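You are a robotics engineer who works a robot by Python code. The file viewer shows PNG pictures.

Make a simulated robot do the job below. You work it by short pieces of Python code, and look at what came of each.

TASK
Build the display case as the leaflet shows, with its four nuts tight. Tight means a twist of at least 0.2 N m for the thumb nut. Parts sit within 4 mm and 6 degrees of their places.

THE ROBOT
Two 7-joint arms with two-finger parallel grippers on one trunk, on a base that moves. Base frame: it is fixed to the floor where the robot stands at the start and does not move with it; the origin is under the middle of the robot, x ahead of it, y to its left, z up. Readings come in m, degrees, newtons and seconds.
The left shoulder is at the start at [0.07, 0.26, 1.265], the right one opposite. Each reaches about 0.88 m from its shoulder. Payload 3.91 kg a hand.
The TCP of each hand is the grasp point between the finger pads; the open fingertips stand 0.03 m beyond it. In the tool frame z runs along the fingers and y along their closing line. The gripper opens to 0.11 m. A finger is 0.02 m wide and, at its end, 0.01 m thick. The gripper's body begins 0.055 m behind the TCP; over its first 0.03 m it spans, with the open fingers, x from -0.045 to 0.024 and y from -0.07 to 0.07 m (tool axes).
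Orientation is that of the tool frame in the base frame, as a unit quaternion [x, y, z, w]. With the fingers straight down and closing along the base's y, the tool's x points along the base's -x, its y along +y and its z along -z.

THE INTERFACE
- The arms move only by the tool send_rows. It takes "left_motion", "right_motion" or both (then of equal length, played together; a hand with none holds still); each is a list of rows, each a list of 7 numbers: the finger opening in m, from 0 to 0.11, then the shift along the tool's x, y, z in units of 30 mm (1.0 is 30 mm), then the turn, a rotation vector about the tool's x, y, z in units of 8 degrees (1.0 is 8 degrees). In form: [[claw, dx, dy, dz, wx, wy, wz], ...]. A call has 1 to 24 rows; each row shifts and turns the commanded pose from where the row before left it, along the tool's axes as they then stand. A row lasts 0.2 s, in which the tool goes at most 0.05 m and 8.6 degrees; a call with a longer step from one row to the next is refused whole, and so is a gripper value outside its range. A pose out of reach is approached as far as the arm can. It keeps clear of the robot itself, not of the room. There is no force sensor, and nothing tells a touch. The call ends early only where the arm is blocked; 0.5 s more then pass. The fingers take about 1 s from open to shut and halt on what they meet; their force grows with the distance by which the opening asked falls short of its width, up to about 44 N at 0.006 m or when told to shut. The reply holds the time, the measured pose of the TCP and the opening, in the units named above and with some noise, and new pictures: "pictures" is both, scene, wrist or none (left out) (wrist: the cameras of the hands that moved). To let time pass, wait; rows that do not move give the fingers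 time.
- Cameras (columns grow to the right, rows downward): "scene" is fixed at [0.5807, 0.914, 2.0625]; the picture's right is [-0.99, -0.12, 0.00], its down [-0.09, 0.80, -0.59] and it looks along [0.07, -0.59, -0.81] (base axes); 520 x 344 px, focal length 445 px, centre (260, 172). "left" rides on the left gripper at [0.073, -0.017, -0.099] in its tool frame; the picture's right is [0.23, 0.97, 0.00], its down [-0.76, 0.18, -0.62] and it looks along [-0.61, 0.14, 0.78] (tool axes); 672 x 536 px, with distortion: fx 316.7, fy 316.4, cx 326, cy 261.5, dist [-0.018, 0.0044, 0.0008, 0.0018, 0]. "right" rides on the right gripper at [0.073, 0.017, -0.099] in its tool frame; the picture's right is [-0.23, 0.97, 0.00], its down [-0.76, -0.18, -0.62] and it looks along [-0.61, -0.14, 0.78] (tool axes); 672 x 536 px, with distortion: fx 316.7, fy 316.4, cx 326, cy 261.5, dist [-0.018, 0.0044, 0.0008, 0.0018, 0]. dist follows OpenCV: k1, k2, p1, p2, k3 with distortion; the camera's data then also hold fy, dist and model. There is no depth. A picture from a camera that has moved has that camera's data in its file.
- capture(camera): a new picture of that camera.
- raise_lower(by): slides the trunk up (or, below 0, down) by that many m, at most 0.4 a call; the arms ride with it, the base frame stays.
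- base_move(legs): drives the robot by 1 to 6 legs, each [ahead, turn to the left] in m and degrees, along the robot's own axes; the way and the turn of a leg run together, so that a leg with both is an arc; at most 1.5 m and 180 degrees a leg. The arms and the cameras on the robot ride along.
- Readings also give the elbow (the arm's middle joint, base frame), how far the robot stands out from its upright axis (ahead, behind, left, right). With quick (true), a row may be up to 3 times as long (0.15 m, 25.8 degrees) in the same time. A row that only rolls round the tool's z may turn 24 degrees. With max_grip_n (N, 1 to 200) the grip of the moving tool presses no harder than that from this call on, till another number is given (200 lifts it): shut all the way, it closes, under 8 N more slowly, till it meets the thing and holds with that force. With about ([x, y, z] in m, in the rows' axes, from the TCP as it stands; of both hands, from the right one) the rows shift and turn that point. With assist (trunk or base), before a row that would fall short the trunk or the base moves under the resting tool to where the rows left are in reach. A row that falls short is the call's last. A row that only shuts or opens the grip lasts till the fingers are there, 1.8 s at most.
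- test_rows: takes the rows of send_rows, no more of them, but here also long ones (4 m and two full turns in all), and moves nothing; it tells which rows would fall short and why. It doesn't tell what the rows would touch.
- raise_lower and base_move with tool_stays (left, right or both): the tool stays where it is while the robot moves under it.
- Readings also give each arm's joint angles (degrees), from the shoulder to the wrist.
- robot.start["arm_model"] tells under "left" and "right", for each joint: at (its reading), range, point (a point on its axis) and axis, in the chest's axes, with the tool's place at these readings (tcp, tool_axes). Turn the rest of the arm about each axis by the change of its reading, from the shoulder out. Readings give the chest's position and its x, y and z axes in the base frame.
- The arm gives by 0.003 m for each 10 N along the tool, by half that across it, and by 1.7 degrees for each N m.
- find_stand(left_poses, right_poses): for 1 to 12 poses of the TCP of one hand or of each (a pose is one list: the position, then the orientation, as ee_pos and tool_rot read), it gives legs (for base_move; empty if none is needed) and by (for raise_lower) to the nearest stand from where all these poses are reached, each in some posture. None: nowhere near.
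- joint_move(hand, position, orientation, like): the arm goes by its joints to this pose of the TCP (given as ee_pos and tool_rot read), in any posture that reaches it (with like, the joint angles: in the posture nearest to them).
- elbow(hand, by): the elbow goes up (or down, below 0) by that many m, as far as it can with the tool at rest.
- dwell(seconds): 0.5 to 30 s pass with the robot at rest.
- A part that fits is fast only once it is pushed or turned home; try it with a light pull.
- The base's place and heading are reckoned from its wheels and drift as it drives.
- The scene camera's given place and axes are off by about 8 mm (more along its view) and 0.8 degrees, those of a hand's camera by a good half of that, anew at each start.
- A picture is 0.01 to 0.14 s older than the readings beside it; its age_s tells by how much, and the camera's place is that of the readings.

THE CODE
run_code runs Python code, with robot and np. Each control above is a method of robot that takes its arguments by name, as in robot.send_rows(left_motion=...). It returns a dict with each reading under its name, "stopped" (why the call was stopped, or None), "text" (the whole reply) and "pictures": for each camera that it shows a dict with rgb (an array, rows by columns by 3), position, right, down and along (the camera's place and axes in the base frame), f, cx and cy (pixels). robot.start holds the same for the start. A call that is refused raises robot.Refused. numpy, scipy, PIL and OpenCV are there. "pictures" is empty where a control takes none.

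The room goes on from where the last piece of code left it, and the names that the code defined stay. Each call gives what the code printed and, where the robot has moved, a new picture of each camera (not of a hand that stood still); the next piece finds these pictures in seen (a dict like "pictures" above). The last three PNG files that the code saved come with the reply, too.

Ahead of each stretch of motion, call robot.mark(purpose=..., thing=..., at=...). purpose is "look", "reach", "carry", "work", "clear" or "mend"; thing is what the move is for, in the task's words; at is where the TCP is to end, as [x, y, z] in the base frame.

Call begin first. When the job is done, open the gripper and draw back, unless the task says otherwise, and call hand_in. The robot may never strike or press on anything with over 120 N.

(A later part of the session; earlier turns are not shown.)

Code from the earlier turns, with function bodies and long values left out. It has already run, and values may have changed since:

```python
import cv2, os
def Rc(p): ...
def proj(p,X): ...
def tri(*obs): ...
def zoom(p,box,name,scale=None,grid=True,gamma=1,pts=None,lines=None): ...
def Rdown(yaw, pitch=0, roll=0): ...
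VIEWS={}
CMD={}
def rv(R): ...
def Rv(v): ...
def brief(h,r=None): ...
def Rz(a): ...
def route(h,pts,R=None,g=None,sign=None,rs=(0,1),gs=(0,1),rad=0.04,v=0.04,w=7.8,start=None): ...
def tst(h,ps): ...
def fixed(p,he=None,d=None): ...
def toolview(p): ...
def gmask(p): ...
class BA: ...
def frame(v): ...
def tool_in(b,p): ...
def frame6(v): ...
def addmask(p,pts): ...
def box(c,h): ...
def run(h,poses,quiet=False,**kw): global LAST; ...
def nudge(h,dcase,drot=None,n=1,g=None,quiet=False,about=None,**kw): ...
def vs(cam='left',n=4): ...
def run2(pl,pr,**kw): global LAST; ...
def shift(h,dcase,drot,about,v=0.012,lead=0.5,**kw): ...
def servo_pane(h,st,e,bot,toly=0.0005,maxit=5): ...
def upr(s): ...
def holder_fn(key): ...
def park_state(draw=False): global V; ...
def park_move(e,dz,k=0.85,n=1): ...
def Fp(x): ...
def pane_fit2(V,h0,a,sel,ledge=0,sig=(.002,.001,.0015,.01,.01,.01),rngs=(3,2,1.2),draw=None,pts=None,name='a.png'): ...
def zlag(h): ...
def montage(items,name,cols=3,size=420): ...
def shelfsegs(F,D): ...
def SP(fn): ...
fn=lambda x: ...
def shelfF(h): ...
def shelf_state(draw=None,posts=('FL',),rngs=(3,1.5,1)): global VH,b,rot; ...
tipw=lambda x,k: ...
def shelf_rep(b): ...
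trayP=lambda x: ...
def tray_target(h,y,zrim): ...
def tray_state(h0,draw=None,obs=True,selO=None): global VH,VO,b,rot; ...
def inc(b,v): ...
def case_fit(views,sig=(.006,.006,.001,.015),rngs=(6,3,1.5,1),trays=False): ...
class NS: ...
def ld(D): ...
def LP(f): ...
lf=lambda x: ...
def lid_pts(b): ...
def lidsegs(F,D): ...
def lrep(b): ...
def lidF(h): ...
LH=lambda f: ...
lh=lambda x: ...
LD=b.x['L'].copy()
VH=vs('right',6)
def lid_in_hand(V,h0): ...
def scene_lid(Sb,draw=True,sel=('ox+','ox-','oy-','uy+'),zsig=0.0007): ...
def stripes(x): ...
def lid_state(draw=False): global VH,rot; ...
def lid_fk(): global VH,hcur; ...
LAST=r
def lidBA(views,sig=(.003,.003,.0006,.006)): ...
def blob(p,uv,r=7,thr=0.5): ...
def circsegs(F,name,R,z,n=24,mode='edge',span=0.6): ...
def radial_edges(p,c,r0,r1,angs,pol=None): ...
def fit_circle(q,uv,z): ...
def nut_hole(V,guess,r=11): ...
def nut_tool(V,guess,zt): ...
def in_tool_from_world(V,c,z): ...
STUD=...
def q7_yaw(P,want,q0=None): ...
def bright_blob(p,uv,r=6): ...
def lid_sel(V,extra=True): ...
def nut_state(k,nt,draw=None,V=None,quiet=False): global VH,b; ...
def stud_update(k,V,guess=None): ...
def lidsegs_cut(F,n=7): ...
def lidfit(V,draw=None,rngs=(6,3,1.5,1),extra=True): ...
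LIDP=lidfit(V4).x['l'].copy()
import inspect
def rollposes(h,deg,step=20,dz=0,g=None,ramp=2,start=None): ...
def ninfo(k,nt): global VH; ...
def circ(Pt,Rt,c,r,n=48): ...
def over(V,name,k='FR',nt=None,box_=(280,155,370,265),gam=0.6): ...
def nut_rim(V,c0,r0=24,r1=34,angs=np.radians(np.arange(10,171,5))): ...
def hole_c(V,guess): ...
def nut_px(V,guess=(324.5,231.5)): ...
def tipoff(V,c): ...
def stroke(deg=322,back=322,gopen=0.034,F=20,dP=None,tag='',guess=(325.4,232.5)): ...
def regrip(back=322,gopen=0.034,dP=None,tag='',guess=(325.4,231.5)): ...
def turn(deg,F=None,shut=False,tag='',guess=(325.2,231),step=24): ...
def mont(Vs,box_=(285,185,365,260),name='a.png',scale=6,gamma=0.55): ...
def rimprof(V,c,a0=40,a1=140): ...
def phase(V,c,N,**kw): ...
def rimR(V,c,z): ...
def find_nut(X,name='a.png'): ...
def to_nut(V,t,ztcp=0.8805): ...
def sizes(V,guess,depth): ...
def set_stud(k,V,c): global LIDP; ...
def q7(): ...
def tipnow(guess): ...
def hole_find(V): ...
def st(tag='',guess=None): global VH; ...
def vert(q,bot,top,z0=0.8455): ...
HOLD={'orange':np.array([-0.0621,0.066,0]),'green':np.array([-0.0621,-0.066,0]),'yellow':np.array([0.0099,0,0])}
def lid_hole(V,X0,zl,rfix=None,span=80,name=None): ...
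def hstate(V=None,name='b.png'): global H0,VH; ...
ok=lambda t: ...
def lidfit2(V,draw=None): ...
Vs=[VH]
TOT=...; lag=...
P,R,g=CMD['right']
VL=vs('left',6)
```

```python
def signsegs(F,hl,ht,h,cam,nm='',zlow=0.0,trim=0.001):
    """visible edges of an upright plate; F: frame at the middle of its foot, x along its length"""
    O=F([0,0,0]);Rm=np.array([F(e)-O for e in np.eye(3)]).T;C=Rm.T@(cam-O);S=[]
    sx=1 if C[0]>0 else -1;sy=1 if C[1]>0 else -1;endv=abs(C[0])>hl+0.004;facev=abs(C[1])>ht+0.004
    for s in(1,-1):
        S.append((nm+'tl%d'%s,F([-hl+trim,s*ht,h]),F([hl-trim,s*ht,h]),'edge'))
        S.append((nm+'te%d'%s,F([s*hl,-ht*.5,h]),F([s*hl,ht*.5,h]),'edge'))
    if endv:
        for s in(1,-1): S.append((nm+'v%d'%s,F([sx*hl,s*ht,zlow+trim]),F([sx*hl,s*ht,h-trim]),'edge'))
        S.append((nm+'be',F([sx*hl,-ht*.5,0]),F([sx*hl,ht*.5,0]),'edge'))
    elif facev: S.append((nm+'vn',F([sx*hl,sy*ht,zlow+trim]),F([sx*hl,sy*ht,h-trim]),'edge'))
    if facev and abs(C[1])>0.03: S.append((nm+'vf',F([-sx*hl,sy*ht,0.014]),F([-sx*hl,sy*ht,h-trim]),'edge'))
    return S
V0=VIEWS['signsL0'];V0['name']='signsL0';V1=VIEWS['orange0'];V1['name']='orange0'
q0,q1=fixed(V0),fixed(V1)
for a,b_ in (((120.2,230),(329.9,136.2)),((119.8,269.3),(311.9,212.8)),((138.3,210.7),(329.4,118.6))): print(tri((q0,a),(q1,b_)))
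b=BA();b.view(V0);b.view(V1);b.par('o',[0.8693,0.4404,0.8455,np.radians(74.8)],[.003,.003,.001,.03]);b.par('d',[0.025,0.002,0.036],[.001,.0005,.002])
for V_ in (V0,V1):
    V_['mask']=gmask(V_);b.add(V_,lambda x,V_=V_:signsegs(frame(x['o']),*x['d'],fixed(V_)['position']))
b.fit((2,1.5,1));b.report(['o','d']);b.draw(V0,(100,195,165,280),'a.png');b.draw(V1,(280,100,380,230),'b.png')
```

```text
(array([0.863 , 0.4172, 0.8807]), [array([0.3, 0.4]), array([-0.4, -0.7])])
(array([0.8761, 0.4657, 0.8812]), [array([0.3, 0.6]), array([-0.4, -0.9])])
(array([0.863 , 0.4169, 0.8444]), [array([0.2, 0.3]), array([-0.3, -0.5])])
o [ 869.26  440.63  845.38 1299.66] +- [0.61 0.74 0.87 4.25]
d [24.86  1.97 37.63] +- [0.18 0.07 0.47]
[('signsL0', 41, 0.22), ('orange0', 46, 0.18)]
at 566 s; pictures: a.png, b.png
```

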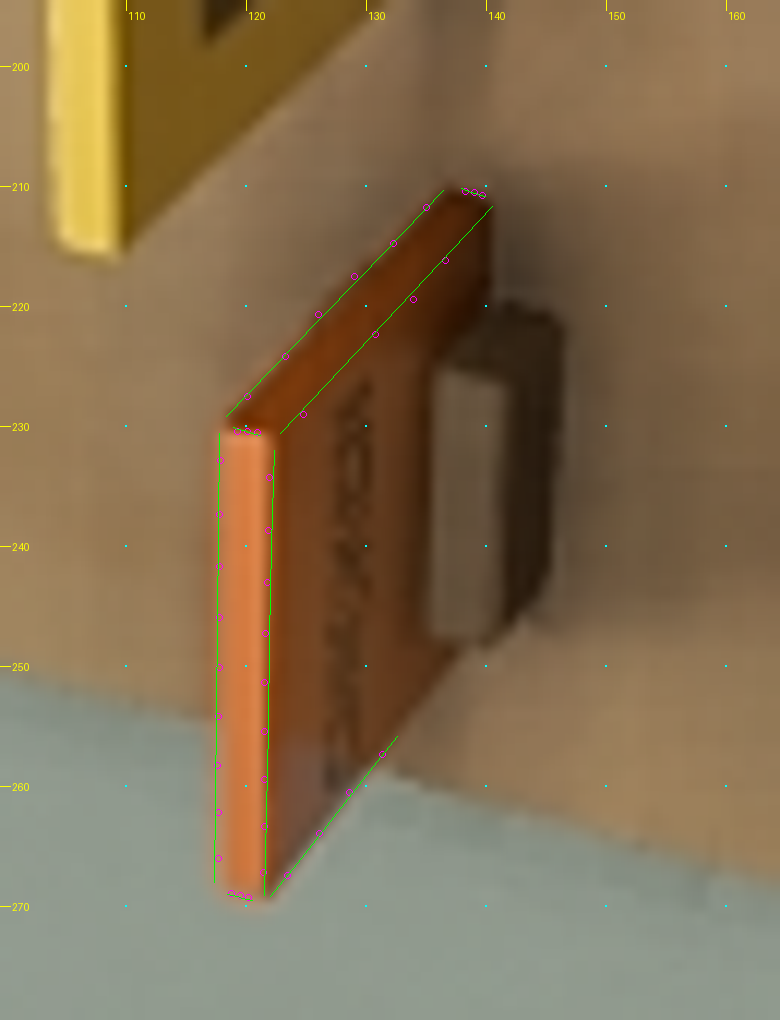

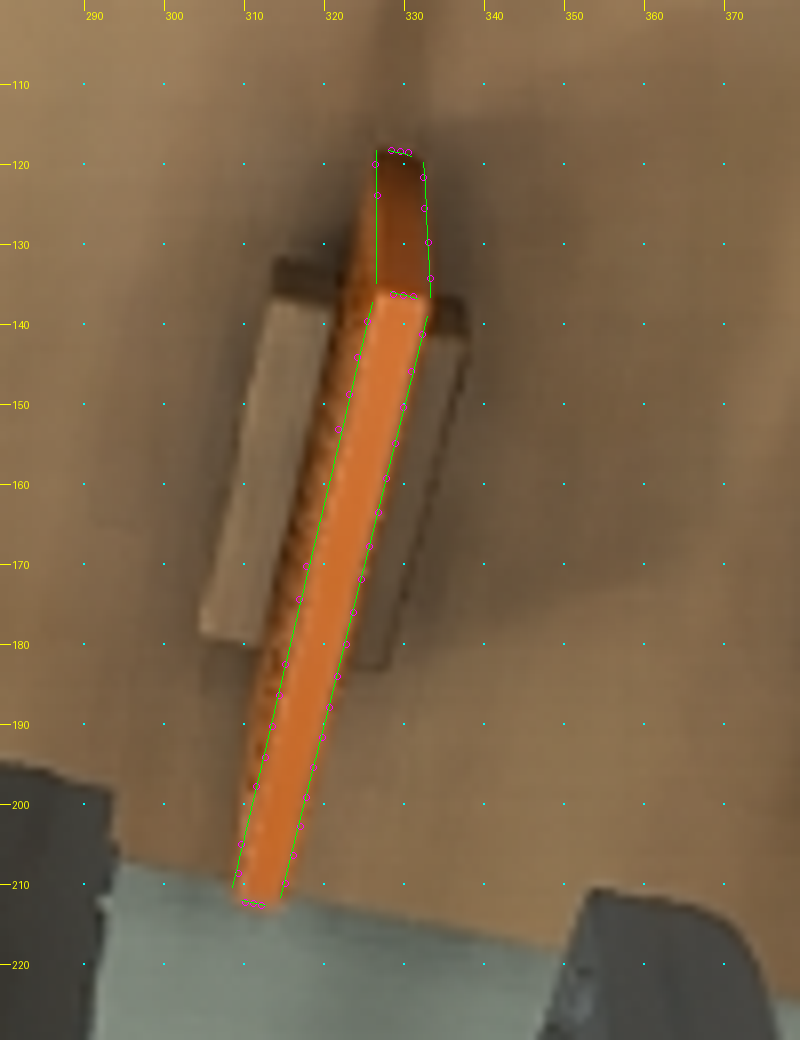

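```python
OR=b.x['o'].copy();SD={'orange':np.array([0.0249,0.002,0.037]),'green':np.array([0.0249,0.002,0.037]),'yellow':np.array([0.0698,0.002,0.059])}
Pt,Rt=tool_in(b,V1);Pc=CMD['left'][0];print('true-cmd',((Pt-Pc)*1000).round(1))
T=np.array([OR[0],OR[1],0.8455+0.0465])-0.5*(Pt-Pc)
pl=route('left',[np.r_[T[:2],T[2]+0.04],T],R=Rdown(np.degrees(OR[3])),g=0.022,v=0.012,rs=(0,0.5))
P,R,g=CMD['right'];pr=route('right',[P+[0,0,0.05],np.array([0.42,-0.27,1.14])],g=0.04,gs=(0.15,0.5),rad=0.05)
tl_=tst('left',pl);tr_=tst('right',pr);assert 'every row' in tl_ and 'every row' in tr_
robot.mark(purpose='reach',thing='orange sign (the right hand draws back)',at=list(map(float,T)))
run2(pl,pr)
def fit_sign(V_,k,x0,name='a.png',box_=(270,90,390,280),sig=(.003,.003,.0008,.03),zlow=0.0):
    b=BA();b.view(V_,1e-6,0.05);b.par('o',x0,list(sig));V_['mask']=gmask(V_)
    b.add(V_,lambda x:signsegs(frame(x['o']),*SD[k],fixed(V_)['position'],zlow=zlow));b.fit((5,3,1.5,1));b.draw(V_,box_,name)
    Pt,Rt=tool_in(b,V_);o=b.x['o'];t=(o[:3]-Pt)@Rt;dy=np.degrees(o[3]-np.arctan2(-Rt[1,0],-Rt[0,0]));dy=(dy+90)%180-90
    print('foot in tool',(t*1000).round(2),'yaw',round(dy,2),'world',o[:3].round(4),[(len(d),round(float(np.sqrt(np.mean(d**2))),2)) for d in b.res(b.x,True)]);return o,t,dy
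V_=vs('left',5);o,t,dy=fit_sign(V_,'orange',OR)
```

```text
true-cmd [-0.9 -1.4  0.7]
9 every row is in reach
15 every row is in reach
left t 569.0 pos [0.8682, 0.442, 0.8931] err mm [-1.5  0.7  1.4] deg [ 0.07 -0.09  0.01] grip 0.0222 q [85.2, 27.1, -129.5, 47.3, -54.0, 23.2, -150.5] chest z 1.3146 
right t 569.0 pos [0.4189, -0.2714, 1.1406] err mm [-1.1 -1.4  0.6] deg [0.33 0.1  0.16] grip 0.0396 q [130.8, 59.5, -125.0, 130.0, -78.4, 16.0, 107.0] chest z 1.3146 
foot in tool [ 0.87 -1.4  46.03] yaw 0.33 world [0.8689 0.4413 0.8465] [(60, 0.22)]
at 569 s; pictures: scene, right, left, a.png
```

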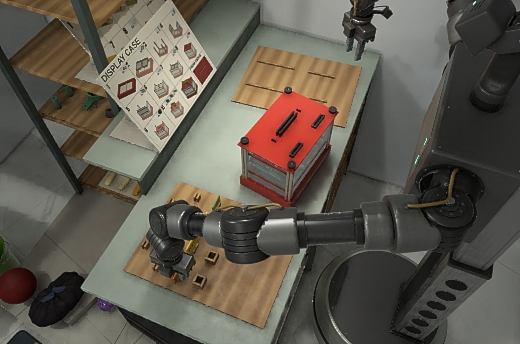

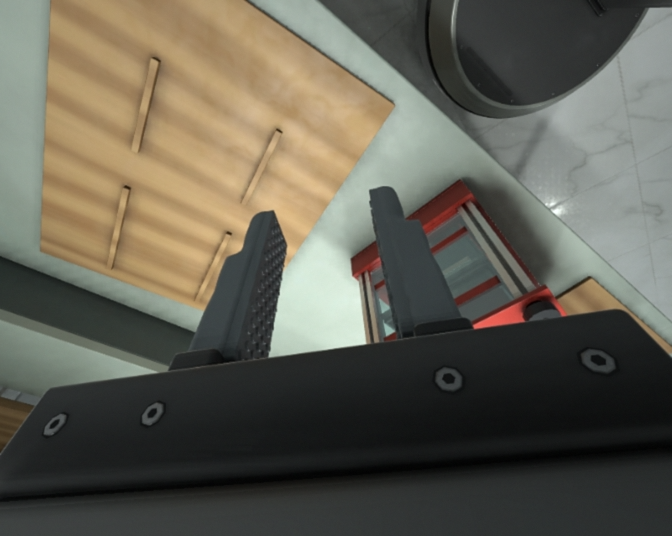

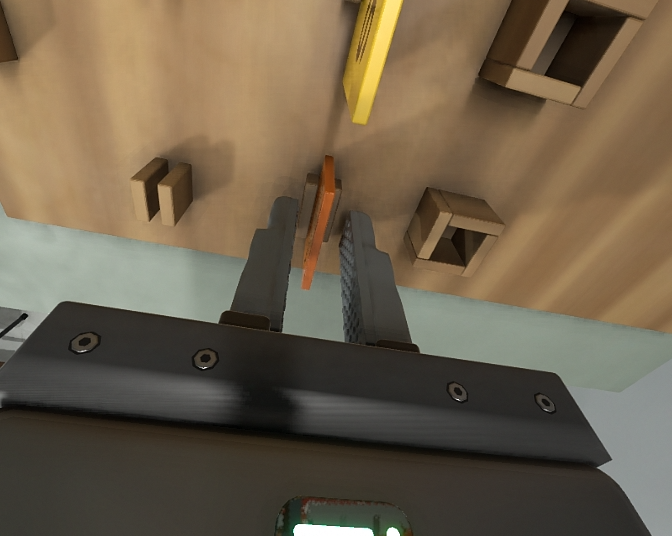

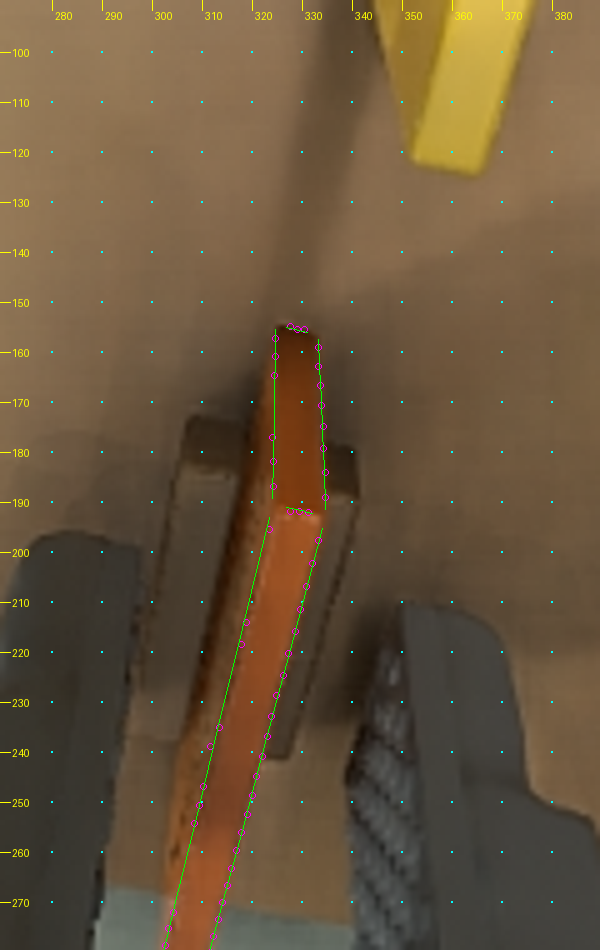

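```python
P,R,g=CMD['left'];P1=P+R@np.array([t[0]*0.7,t[1]*0.9,0]);R1=Rz(dy*0.7)@R
run('left',[(P1,R1,0.015),(P1,R1,0.0)],max_grip_n=200)
V_=vs('left',6);VIEWS['orangeHeld0']=V_;o,t,dy=fit_sign(V_,'orange',o)
zoom(V_,(280,140,380,310),'b.png',scale=7,gamma=0.7)
```

```text
left t 569.7 pos [0.8683, 0.4403, 0.8931] err mm [-2.5 -0.1  1.4] deg [-0.02 -0.16  0.35] grip 0.003 q [85.2, 26.8, -129.4, 47.0, -54.2, 23.3, -150.1] chest z 1.3146 
    cam-cmd [-2.3 -0.6  1.9] [-0.1  -0.08  0.38]
foot in tool [ 0.01 -0.08 46.43] yaw -0.58 world [0.8685 0.4399 0.8469] [(21, 0.32)]
at 570 s; pictures: scene, left, a.png, b.png
```

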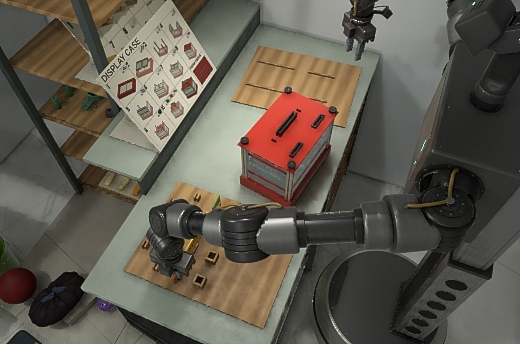

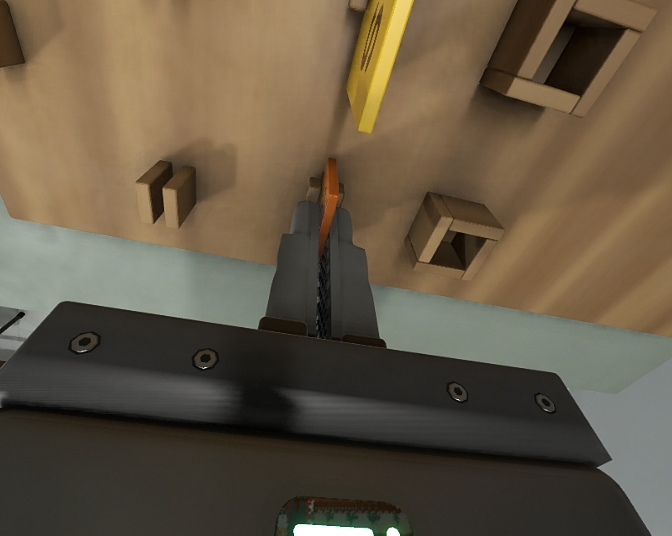

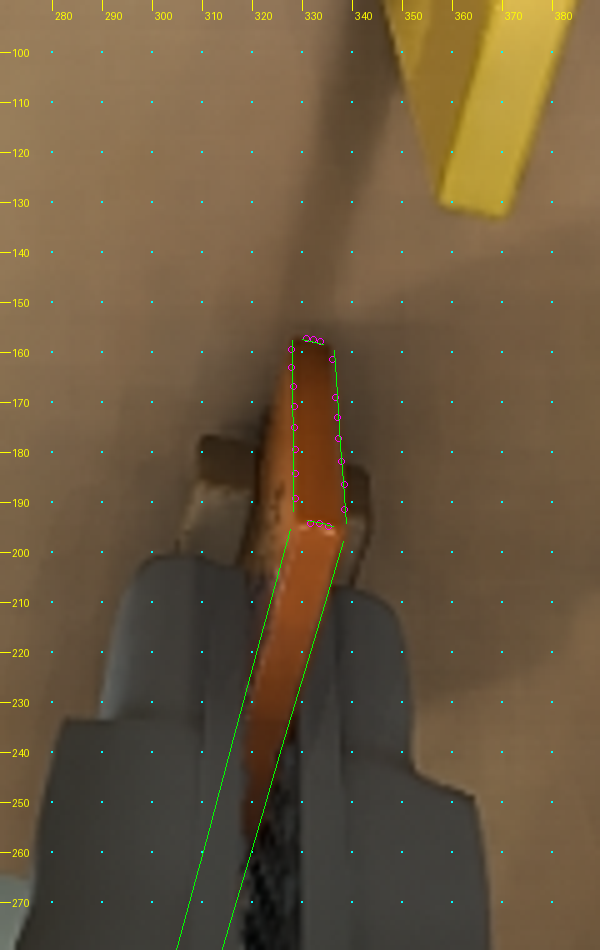

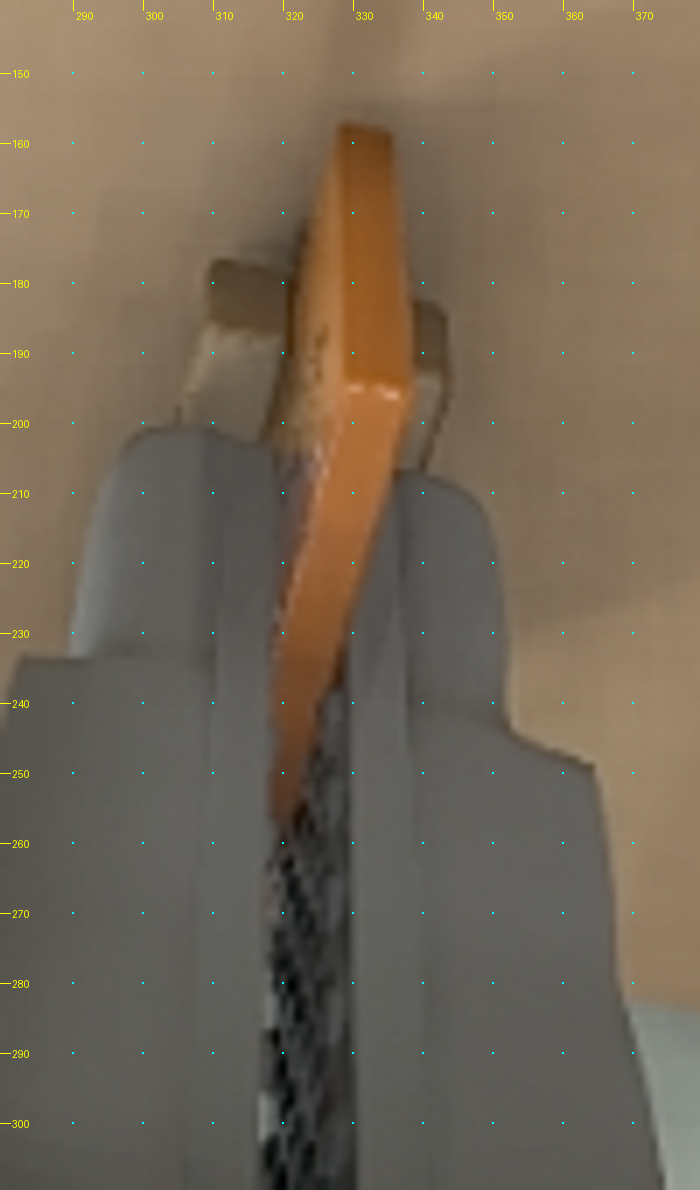

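```python
for k,nm in (('leaf1','a.png'),('leaf2','b.png')):
    V_=VIEWS[k];print(k,V_['cam'],V_['position'].round(2),V_['along'].round(2));zoom(V_,(0,0,672,420),nm,scale=2,grid=False)
```

```text
leaf1 left [ 0.81 -0.09  1.22] [ 0.71 -0.19 -0.68]
leaf2 left [ 0.81 -0.07  1.19] [ 0.48 -0.13 -0.87]
at 570 s; pictures: a.png, b.png
```

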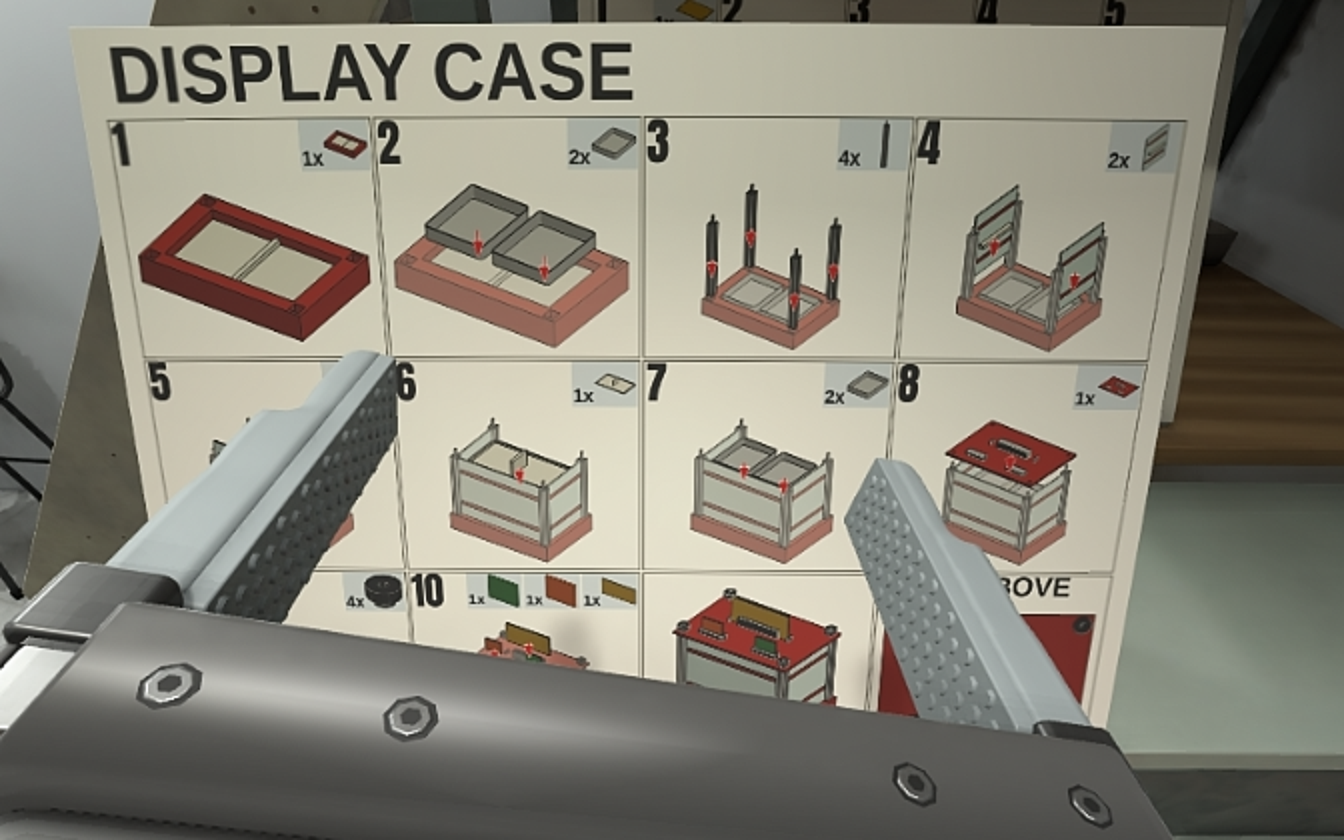

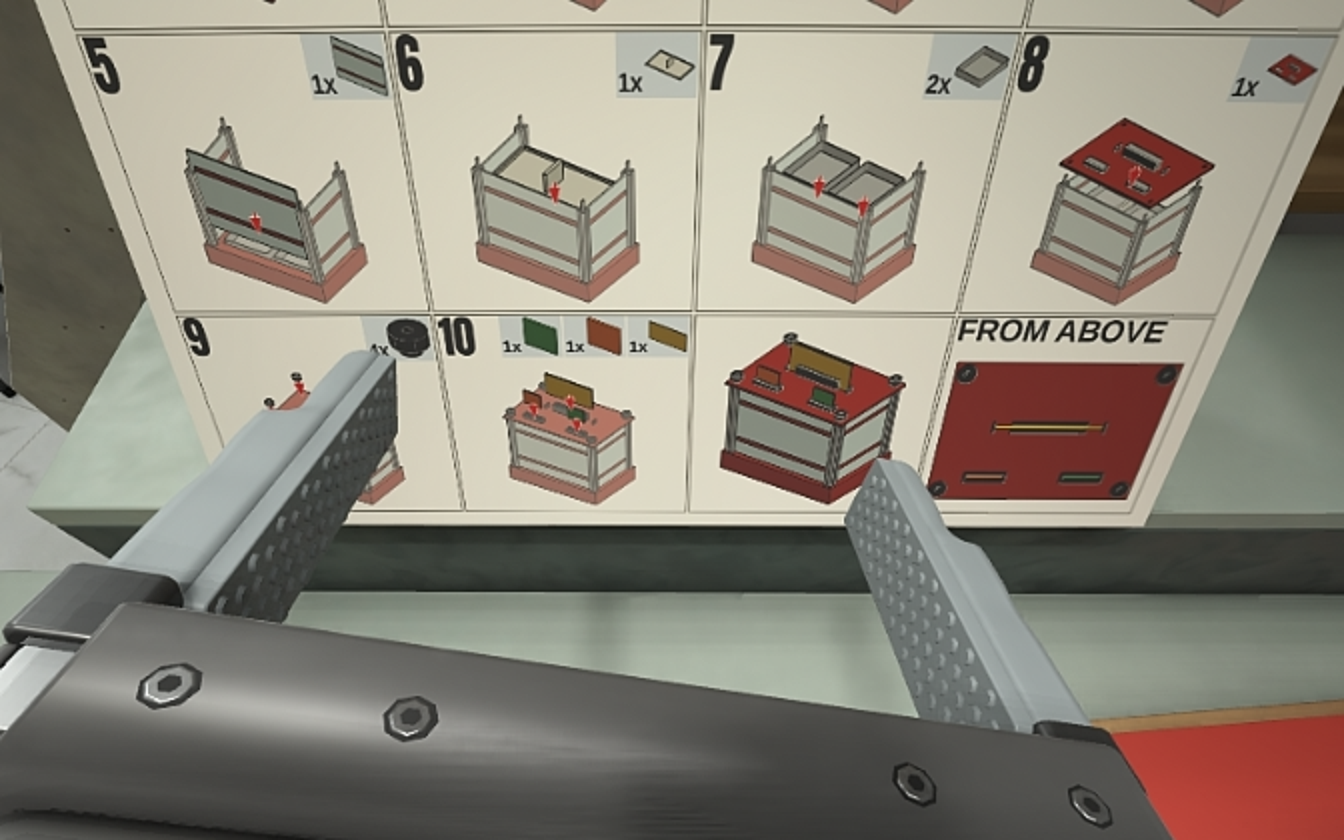

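```python
sT=np.array([0.0,-0.0001,0.0464]);K='orange';F=frame(LIDP);yawL=np.degrees(LIDP[3])
P,R,g=CMD['left'];T=F(HOLD[K])+[0,0,0.009+0.014+sT[2]]
ps=route('left',[P+[0,0,0.07],np.array([0.76,0.31,1.14]),T+[0.012,0.015,0.02],T],R=Rdown(yawL+90),rs=(0.2,0.8),rad=0.05,v=0.036)
tx=tst('left',ps);assert 'every row' in tx
robot.mark(purpose='carry',thing='orange sign to the front left holder',at=list(map(float,T-[0,0,0.023])))
run('left',ps)
V_=vs('left',6);VIEWS['orangeHover']=V_;zoom(V_,(270,90,390,230),'b.png',scale=8,gamma=0.7)
```

```text
19 every row is in reach
left t 574.0 pos [0.5684, 0.0984, 1.1203] err mm [-2.9 -0.2  1.8] deg [-0.07 -0.32 -0.03] grip 0.003 q [113.4, 0.5, -106.5, 106.8, -67.8, 17.5, -84.0] chest z 1.3169 
    cam-cmd [-3.4 -0.9  1.8] [-0.27 -0.26  0.08]
at 574 s; pictures: scene, left, b.png
```

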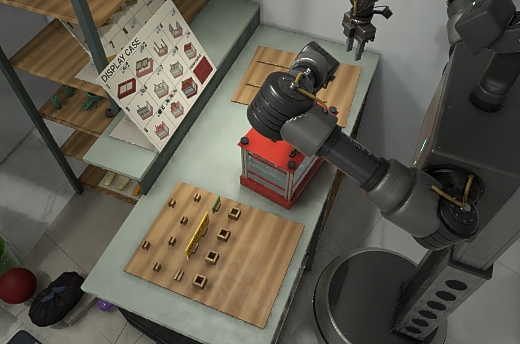

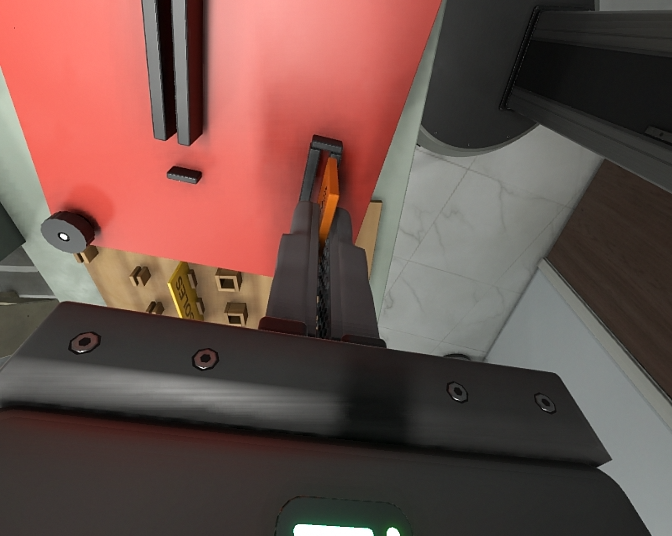

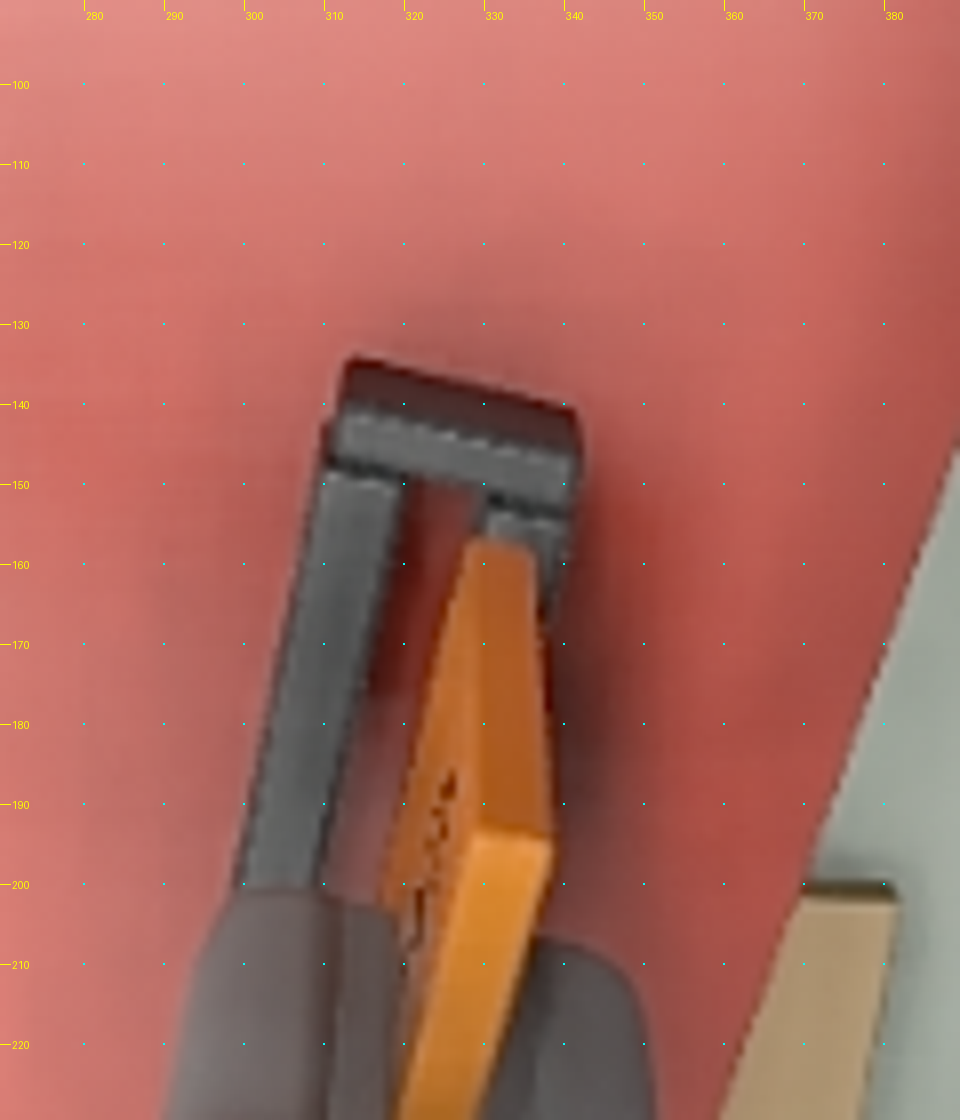

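```python
def held_sign(V_,k,t0,name='c.png',box_=(290,130,370,270)):
    hl,ht,h=SD[k];q=toolview(V_)
    def fn(x):
        G=frame6(x['h']);S=[];tr=0.001
        for s in(1,-1):
            S.append(('v%d'%s,G([hl,s*ht,-tr]),G([hl,s*ht,-h+tr]),'edge'))
            S.append(('t%d'%s,G([hl-tr,s*ht,-h]),G([0.010,s*ht,-h]),'edge'))
        S.append(('be',G([hl,-ht*.5,0]),G([hl,ht*.5,0]),'edge'));S.append(('te',G([hl,-ht*.5,-h]),G([hl,ht*.5,-h]),'edge'))
        S.append(('bl',G([hl-0.002,-ht,0]),G([0.003,-ht,0]),'edge'))
        return S
    q['cam']='scene';q['name']='tool';q.pop('f32',None);q['mask']=np.zeros(V_['rgb'].shape[:2],np.uint8)
    b=BA();b.par('h',np.r_[t0,0,0,0],[.002,.001,.0004,.004,.006,.004]);b.view(q,1e-6,1e-4);b.add(q,fn);b.fit((3,1.5,1));b.report(['h']);b.draw(q,box_,name,gamma=0.7);return b.x['h']
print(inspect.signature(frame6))
hS=held_sign(V_,'orange',sT)
def lid_left(V_,k,h6,name='a.png',box_=(0,0,480,300)):
    hl,ht,h=SD[k];G=frame6(h6);V_['mask']=gmask(V_);addmask(V_,[G(p) for p in box((0,0,-h/2),(hl+.001,ht+.0008,h/2+.0008))])
    q=fixed(V_)
    for s in STUD:
        pts=np.vstack([circ(frame(LIDP)(STUD[s]),np.eye(3),[0,0,z],0.017,16) for z in(0,-0.015)])
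        if ((pts-q['position'])@q['along']>0.03).all():
            uv=proj(q,pts)
            if np.abs(uv-[326,260]).max()<600: cv2.fillConvexPoly(V_['mask'],cv2.convexHull(uv.round().astype(np.int32)),1)
    for kk in PLACED:
        c_=HOLD[kk]+[0,0,SD[kk][2]/2];pts=np.array([frame(LIDP)(p) for p in box(c_,(0.005,SD[kk][0]+.003,SD[kk][2]/2+.002))])
        if ((pts-q['position'])@q['along']>0.03).all(): cv2.fillConvexPoly(V_['mask'],cv2.convexHull(proj(q,pts).round().astype(np.int32)),1)
    d=ld(LD);C=Rz(-np.degrees(LIDP[3]))@(q['position']-LIDP[:3])
    def segs(F):
        S=[s for s in lidsegs_cut(F,9) if s[0] in('ox+','ox-','oy+')]
        for sg in(1,-1):
            y0=sg*d.sy
            if y0-d.sl>C[1]+0.015: S.append(('n',F([d.sx-d.so+.001,y0-d.sl,0]),F([d.sx+d.so-.001,y0-d.sl,0]),'edge'))
            for s in(1,-1):
                zz=0 if (C[0]-d.sx)*s>d.so else d.sh
                S.append(('so',F([d.sx+s*d.so,y0-d.si+.002,zz]),F([d.sx+s*d.so,y0+d.si-.002,zz]),'edge'))
                if k!='yellow': S.append(('si',F([d.sx+s*d.sg,y0-d.si+.002,d.sh]),F([d.sx+s*d.sg,y0+d.si-.002,d.sh]),'edge'))
        for s in(1,-1):
            for i in range(4):
                ya,yb=-d.wl+.002+i*0.024,-d.wl+.002+(i+1)*0.024
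                S.append(('wo',F([d.wx+s*d.wo,ya,d.wh]),F([d.wx+s*d.wo,yb,d.wh]),'edge'));S.append(('wg',F([d.wx+s*d.wg,ya,d.wh]),F([d.wx+s*d.wg,yb,d.wh]),'edge'))
        return S
    keep=[]
    for i,(nm,A,B,m) in enumerate(segs(frame(LIDP))):
        Xc=(np.array([A,B])-q['position'])@Rc(q)
        if Xc[:,2].min()>0.03:
            u=Xc[:,:2]/Xc[:,2:]
            if (np.abs(u)<[1.1,0.87]).all(1).any() and np.abs(u).max()<2: keep.append(i)
    b=BA();b.view(V_,1e-6,0.12);b.par('l',LIDP,[.004,.004,.002,.005])
    b.add(V_,lambda x:[('e%d'%i,)+tuple(s[1:]) for i,s in enumerate(segs(frame(x['l']))) if i in keep]);b.fit((5,3,1.5,1))
    if name: b.draw(V_,box_,name,gamma=0.8)
    return b
PLACED=[]
b=lid_left(V_,'orange',hS);print(((b.x['l']-LIDP)*1000).round(2),[(len(d),round(float(np.sqrt(np.mean(d**2))),2)) for d in b.res(b.x,True)]);b.draw(V_,(285,120,365,215),'b.png',gamma=0.7)
```

```text
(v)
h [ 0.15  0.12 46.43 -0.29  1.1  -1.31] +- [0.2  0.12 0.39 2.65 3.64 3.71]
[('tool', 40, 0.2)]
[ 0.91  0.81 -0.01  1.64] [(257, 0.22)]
at 574 s; pictures: c.png, a.png, b.png
```

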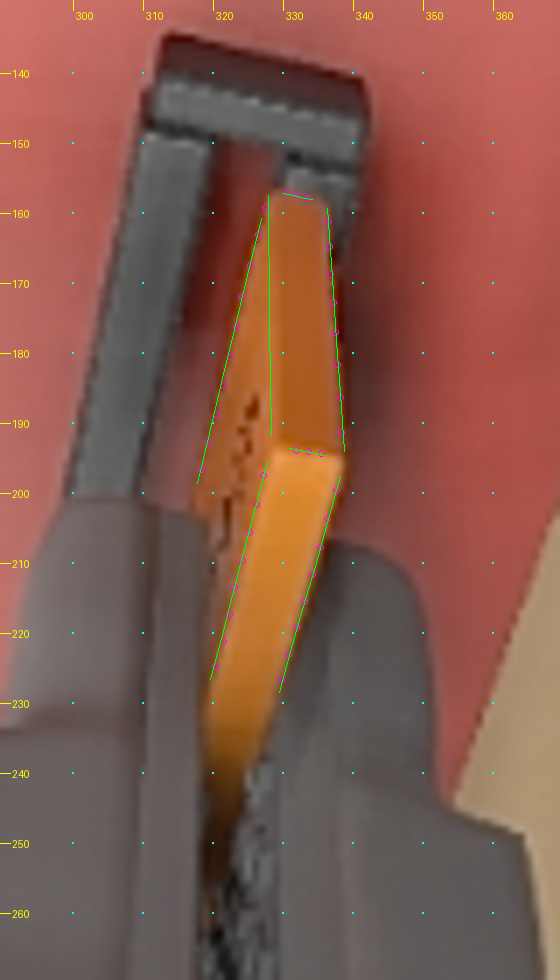

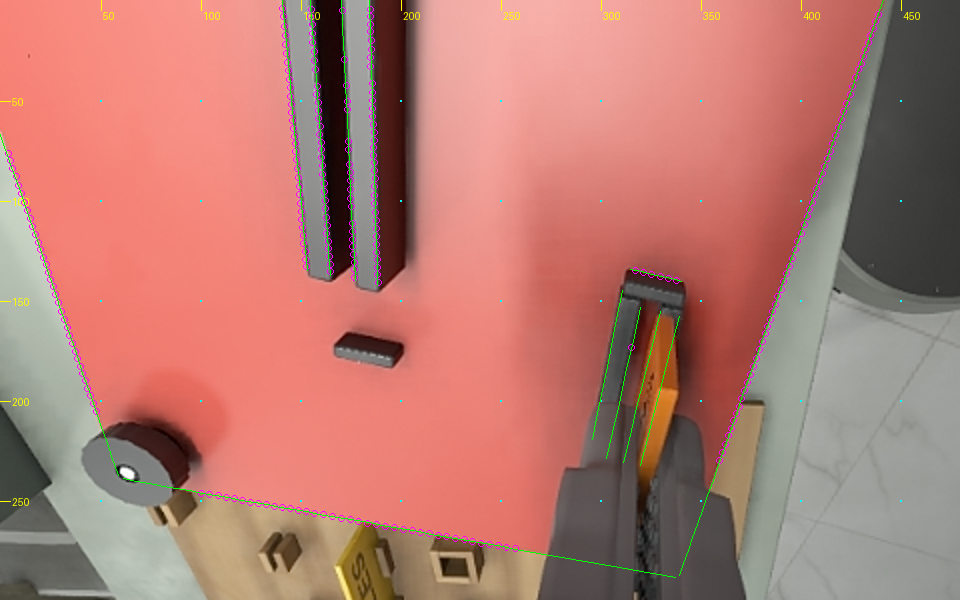

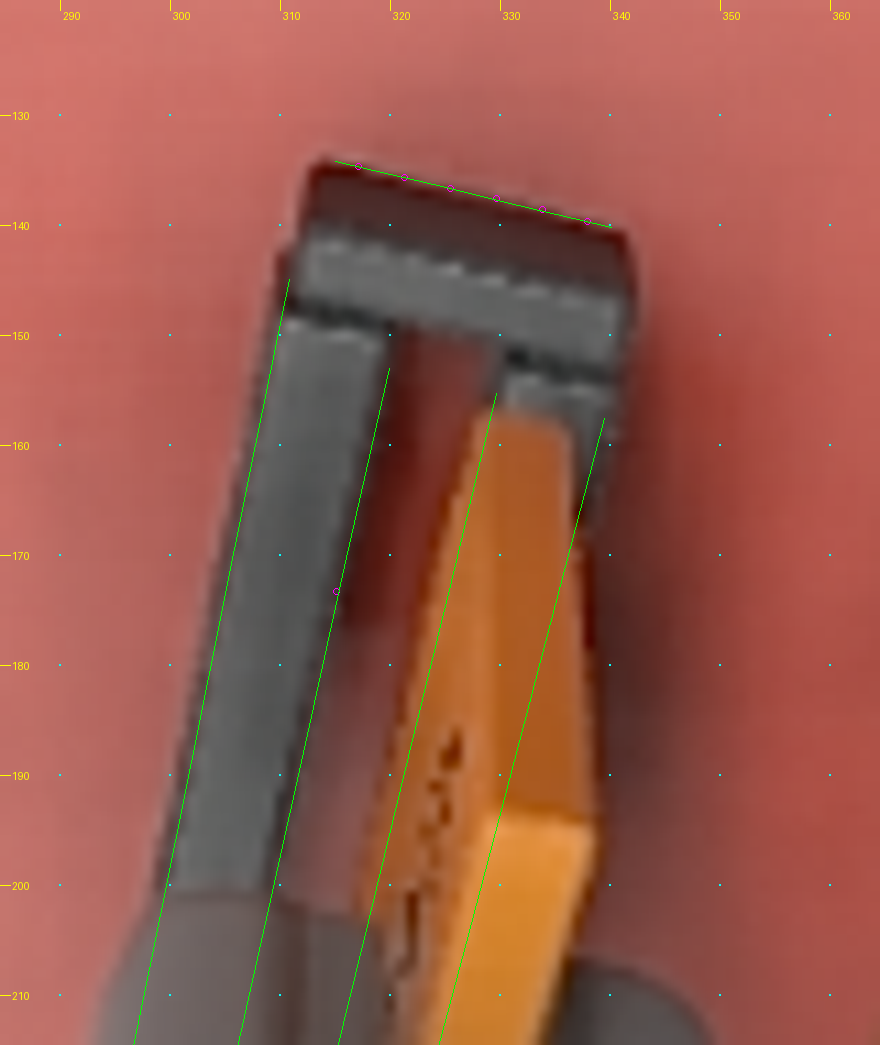

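```python
def sign_state(k,h6,V_=None,name=None,zb=(295,130,365,215)):
    global VH
    VH=V_ or vs('left',5);b=lid_left(VH,k,h6,name=name);Pt,Rt=tool_in(b,VH);l=b.x['l'];Rl=Rz(np.degrees(l[3]))
    foot=Pt+Rt@h6[:3];Rs=Rt@Rv(h6[3:]);e=Rl.T@(foot-l[:3])-HOLD[k];want=Rl@Rdown(90);dr=np.degrees(Rl.T@rv(Rs@want.T))
    print('foot - slot',(e*1000).round(2),'rot',dr.round(2),'dl',((l-LIDP)*1000).round(1),'lag',round(zlag('left')*1000,1),[(len(d),round(float(np.sqrt(np.mean(d**2))),2)) for d in b.res(b.x,True)])
    zoom(VH,zb,'b.png',scale=10,gamma=0.7);return e,dr
LIDP=b.x['l'].copy()
e,dr=sign_state('orange',hS,V_)
shift('left',[-0.9*e[0],-0.9*e[1],0.0125-e[2]],-dr*0.9,hS[:3],quiet=True)
e,dr=sign_state('orange',hS)
```

```text
foot - slot [-2.54 -3.11 24.76] rot [-0.14 -0.59  0.04] dl [0.  0.  0.  0.3] lag -1.8 [(256, 0.22)]
foot - slot [-0.12 -0.01 11.86] rot [ 0.09  0.22 -0.02] dl [-0.3  0.  -1.  -1.3] lag -0.1 [(248, 0.22)]
at 575 s; pictures: scene, left, b.png
```

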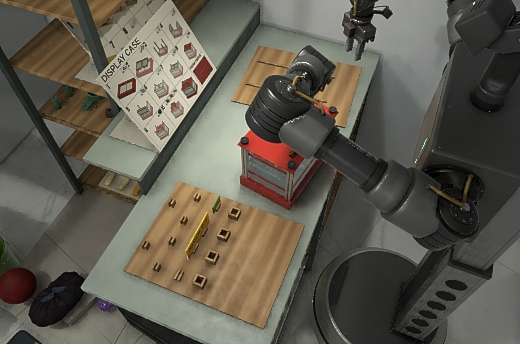

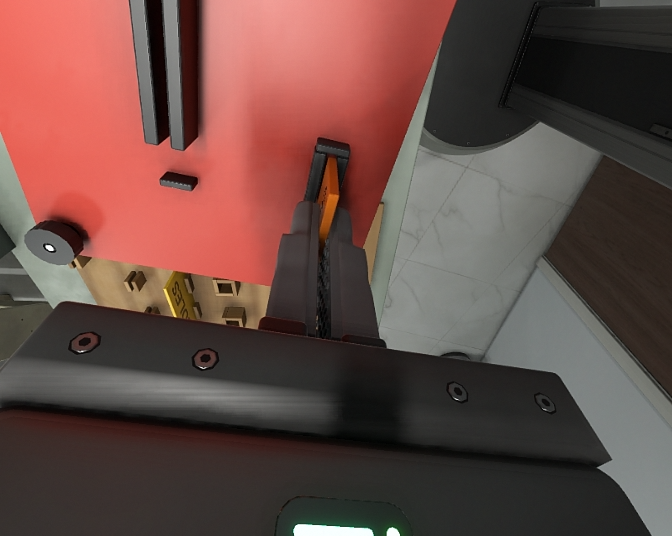

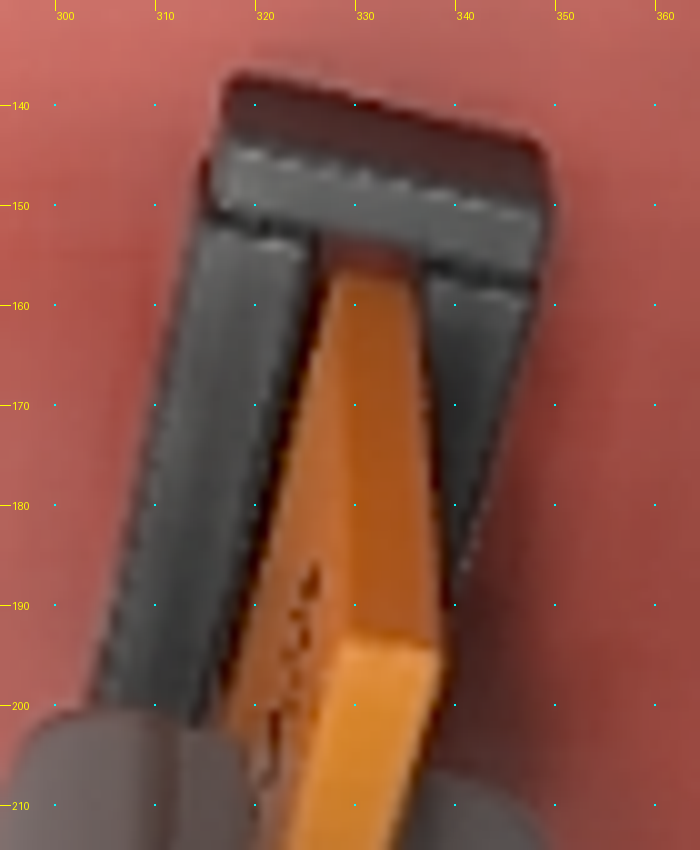

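```python
nudge('left',[0,0,-0.0055],n=2,quiet=True);e,dr=sign_state('orange',hS)
```

```text
foot - slot [0.19 0.67 5.57] rot [-0.05  0.21 -0.01] dl [ 0.4 -0.  -0.3  0.6] lag -0.0 [(231, 0.2)]
at 576 s; pictures: scene, left, b.png
```

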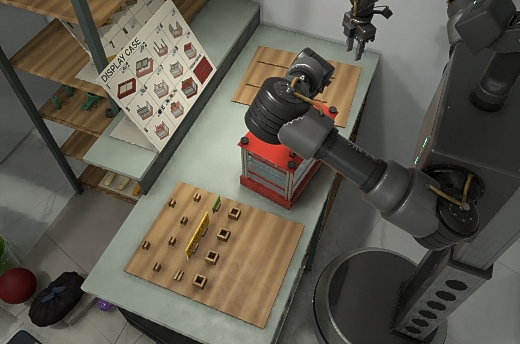

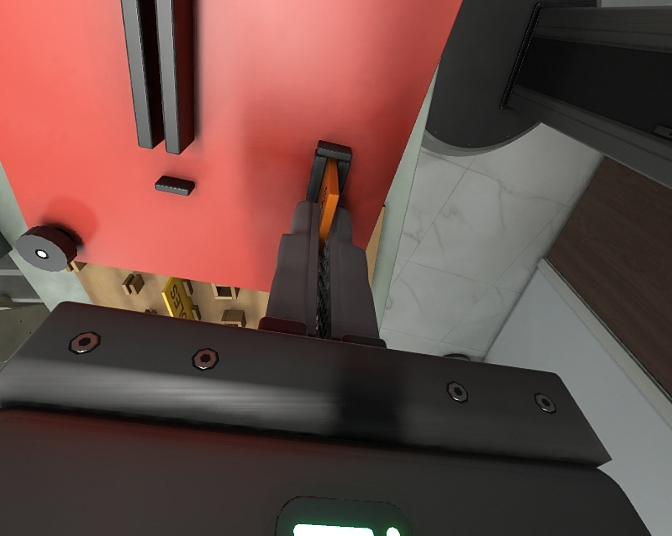

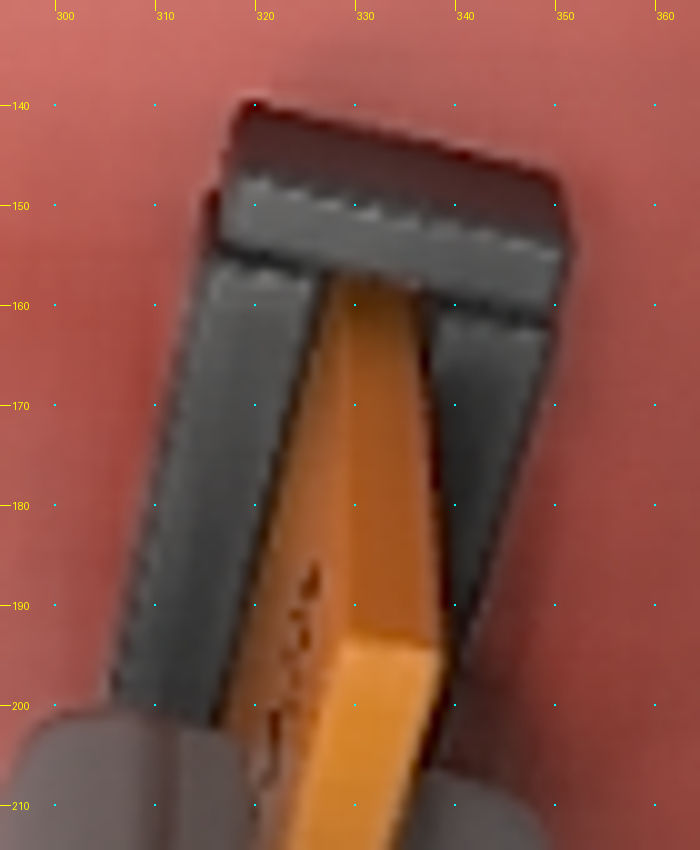

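```python
nudge('left',[0,-0.0003,-e[2]-0.003],n=3,quiet=True);e,dr=sign_state('orange',hS)
```

```text
foot - slot [ 0.41  0.67 -0.26] rot [-0.03  0.22  0.  ] dl [0.1 0.4 0.  1.5] lag -3.1 [(241, 0.2)]
at 577 s; pictures: scene, left, b.png
```

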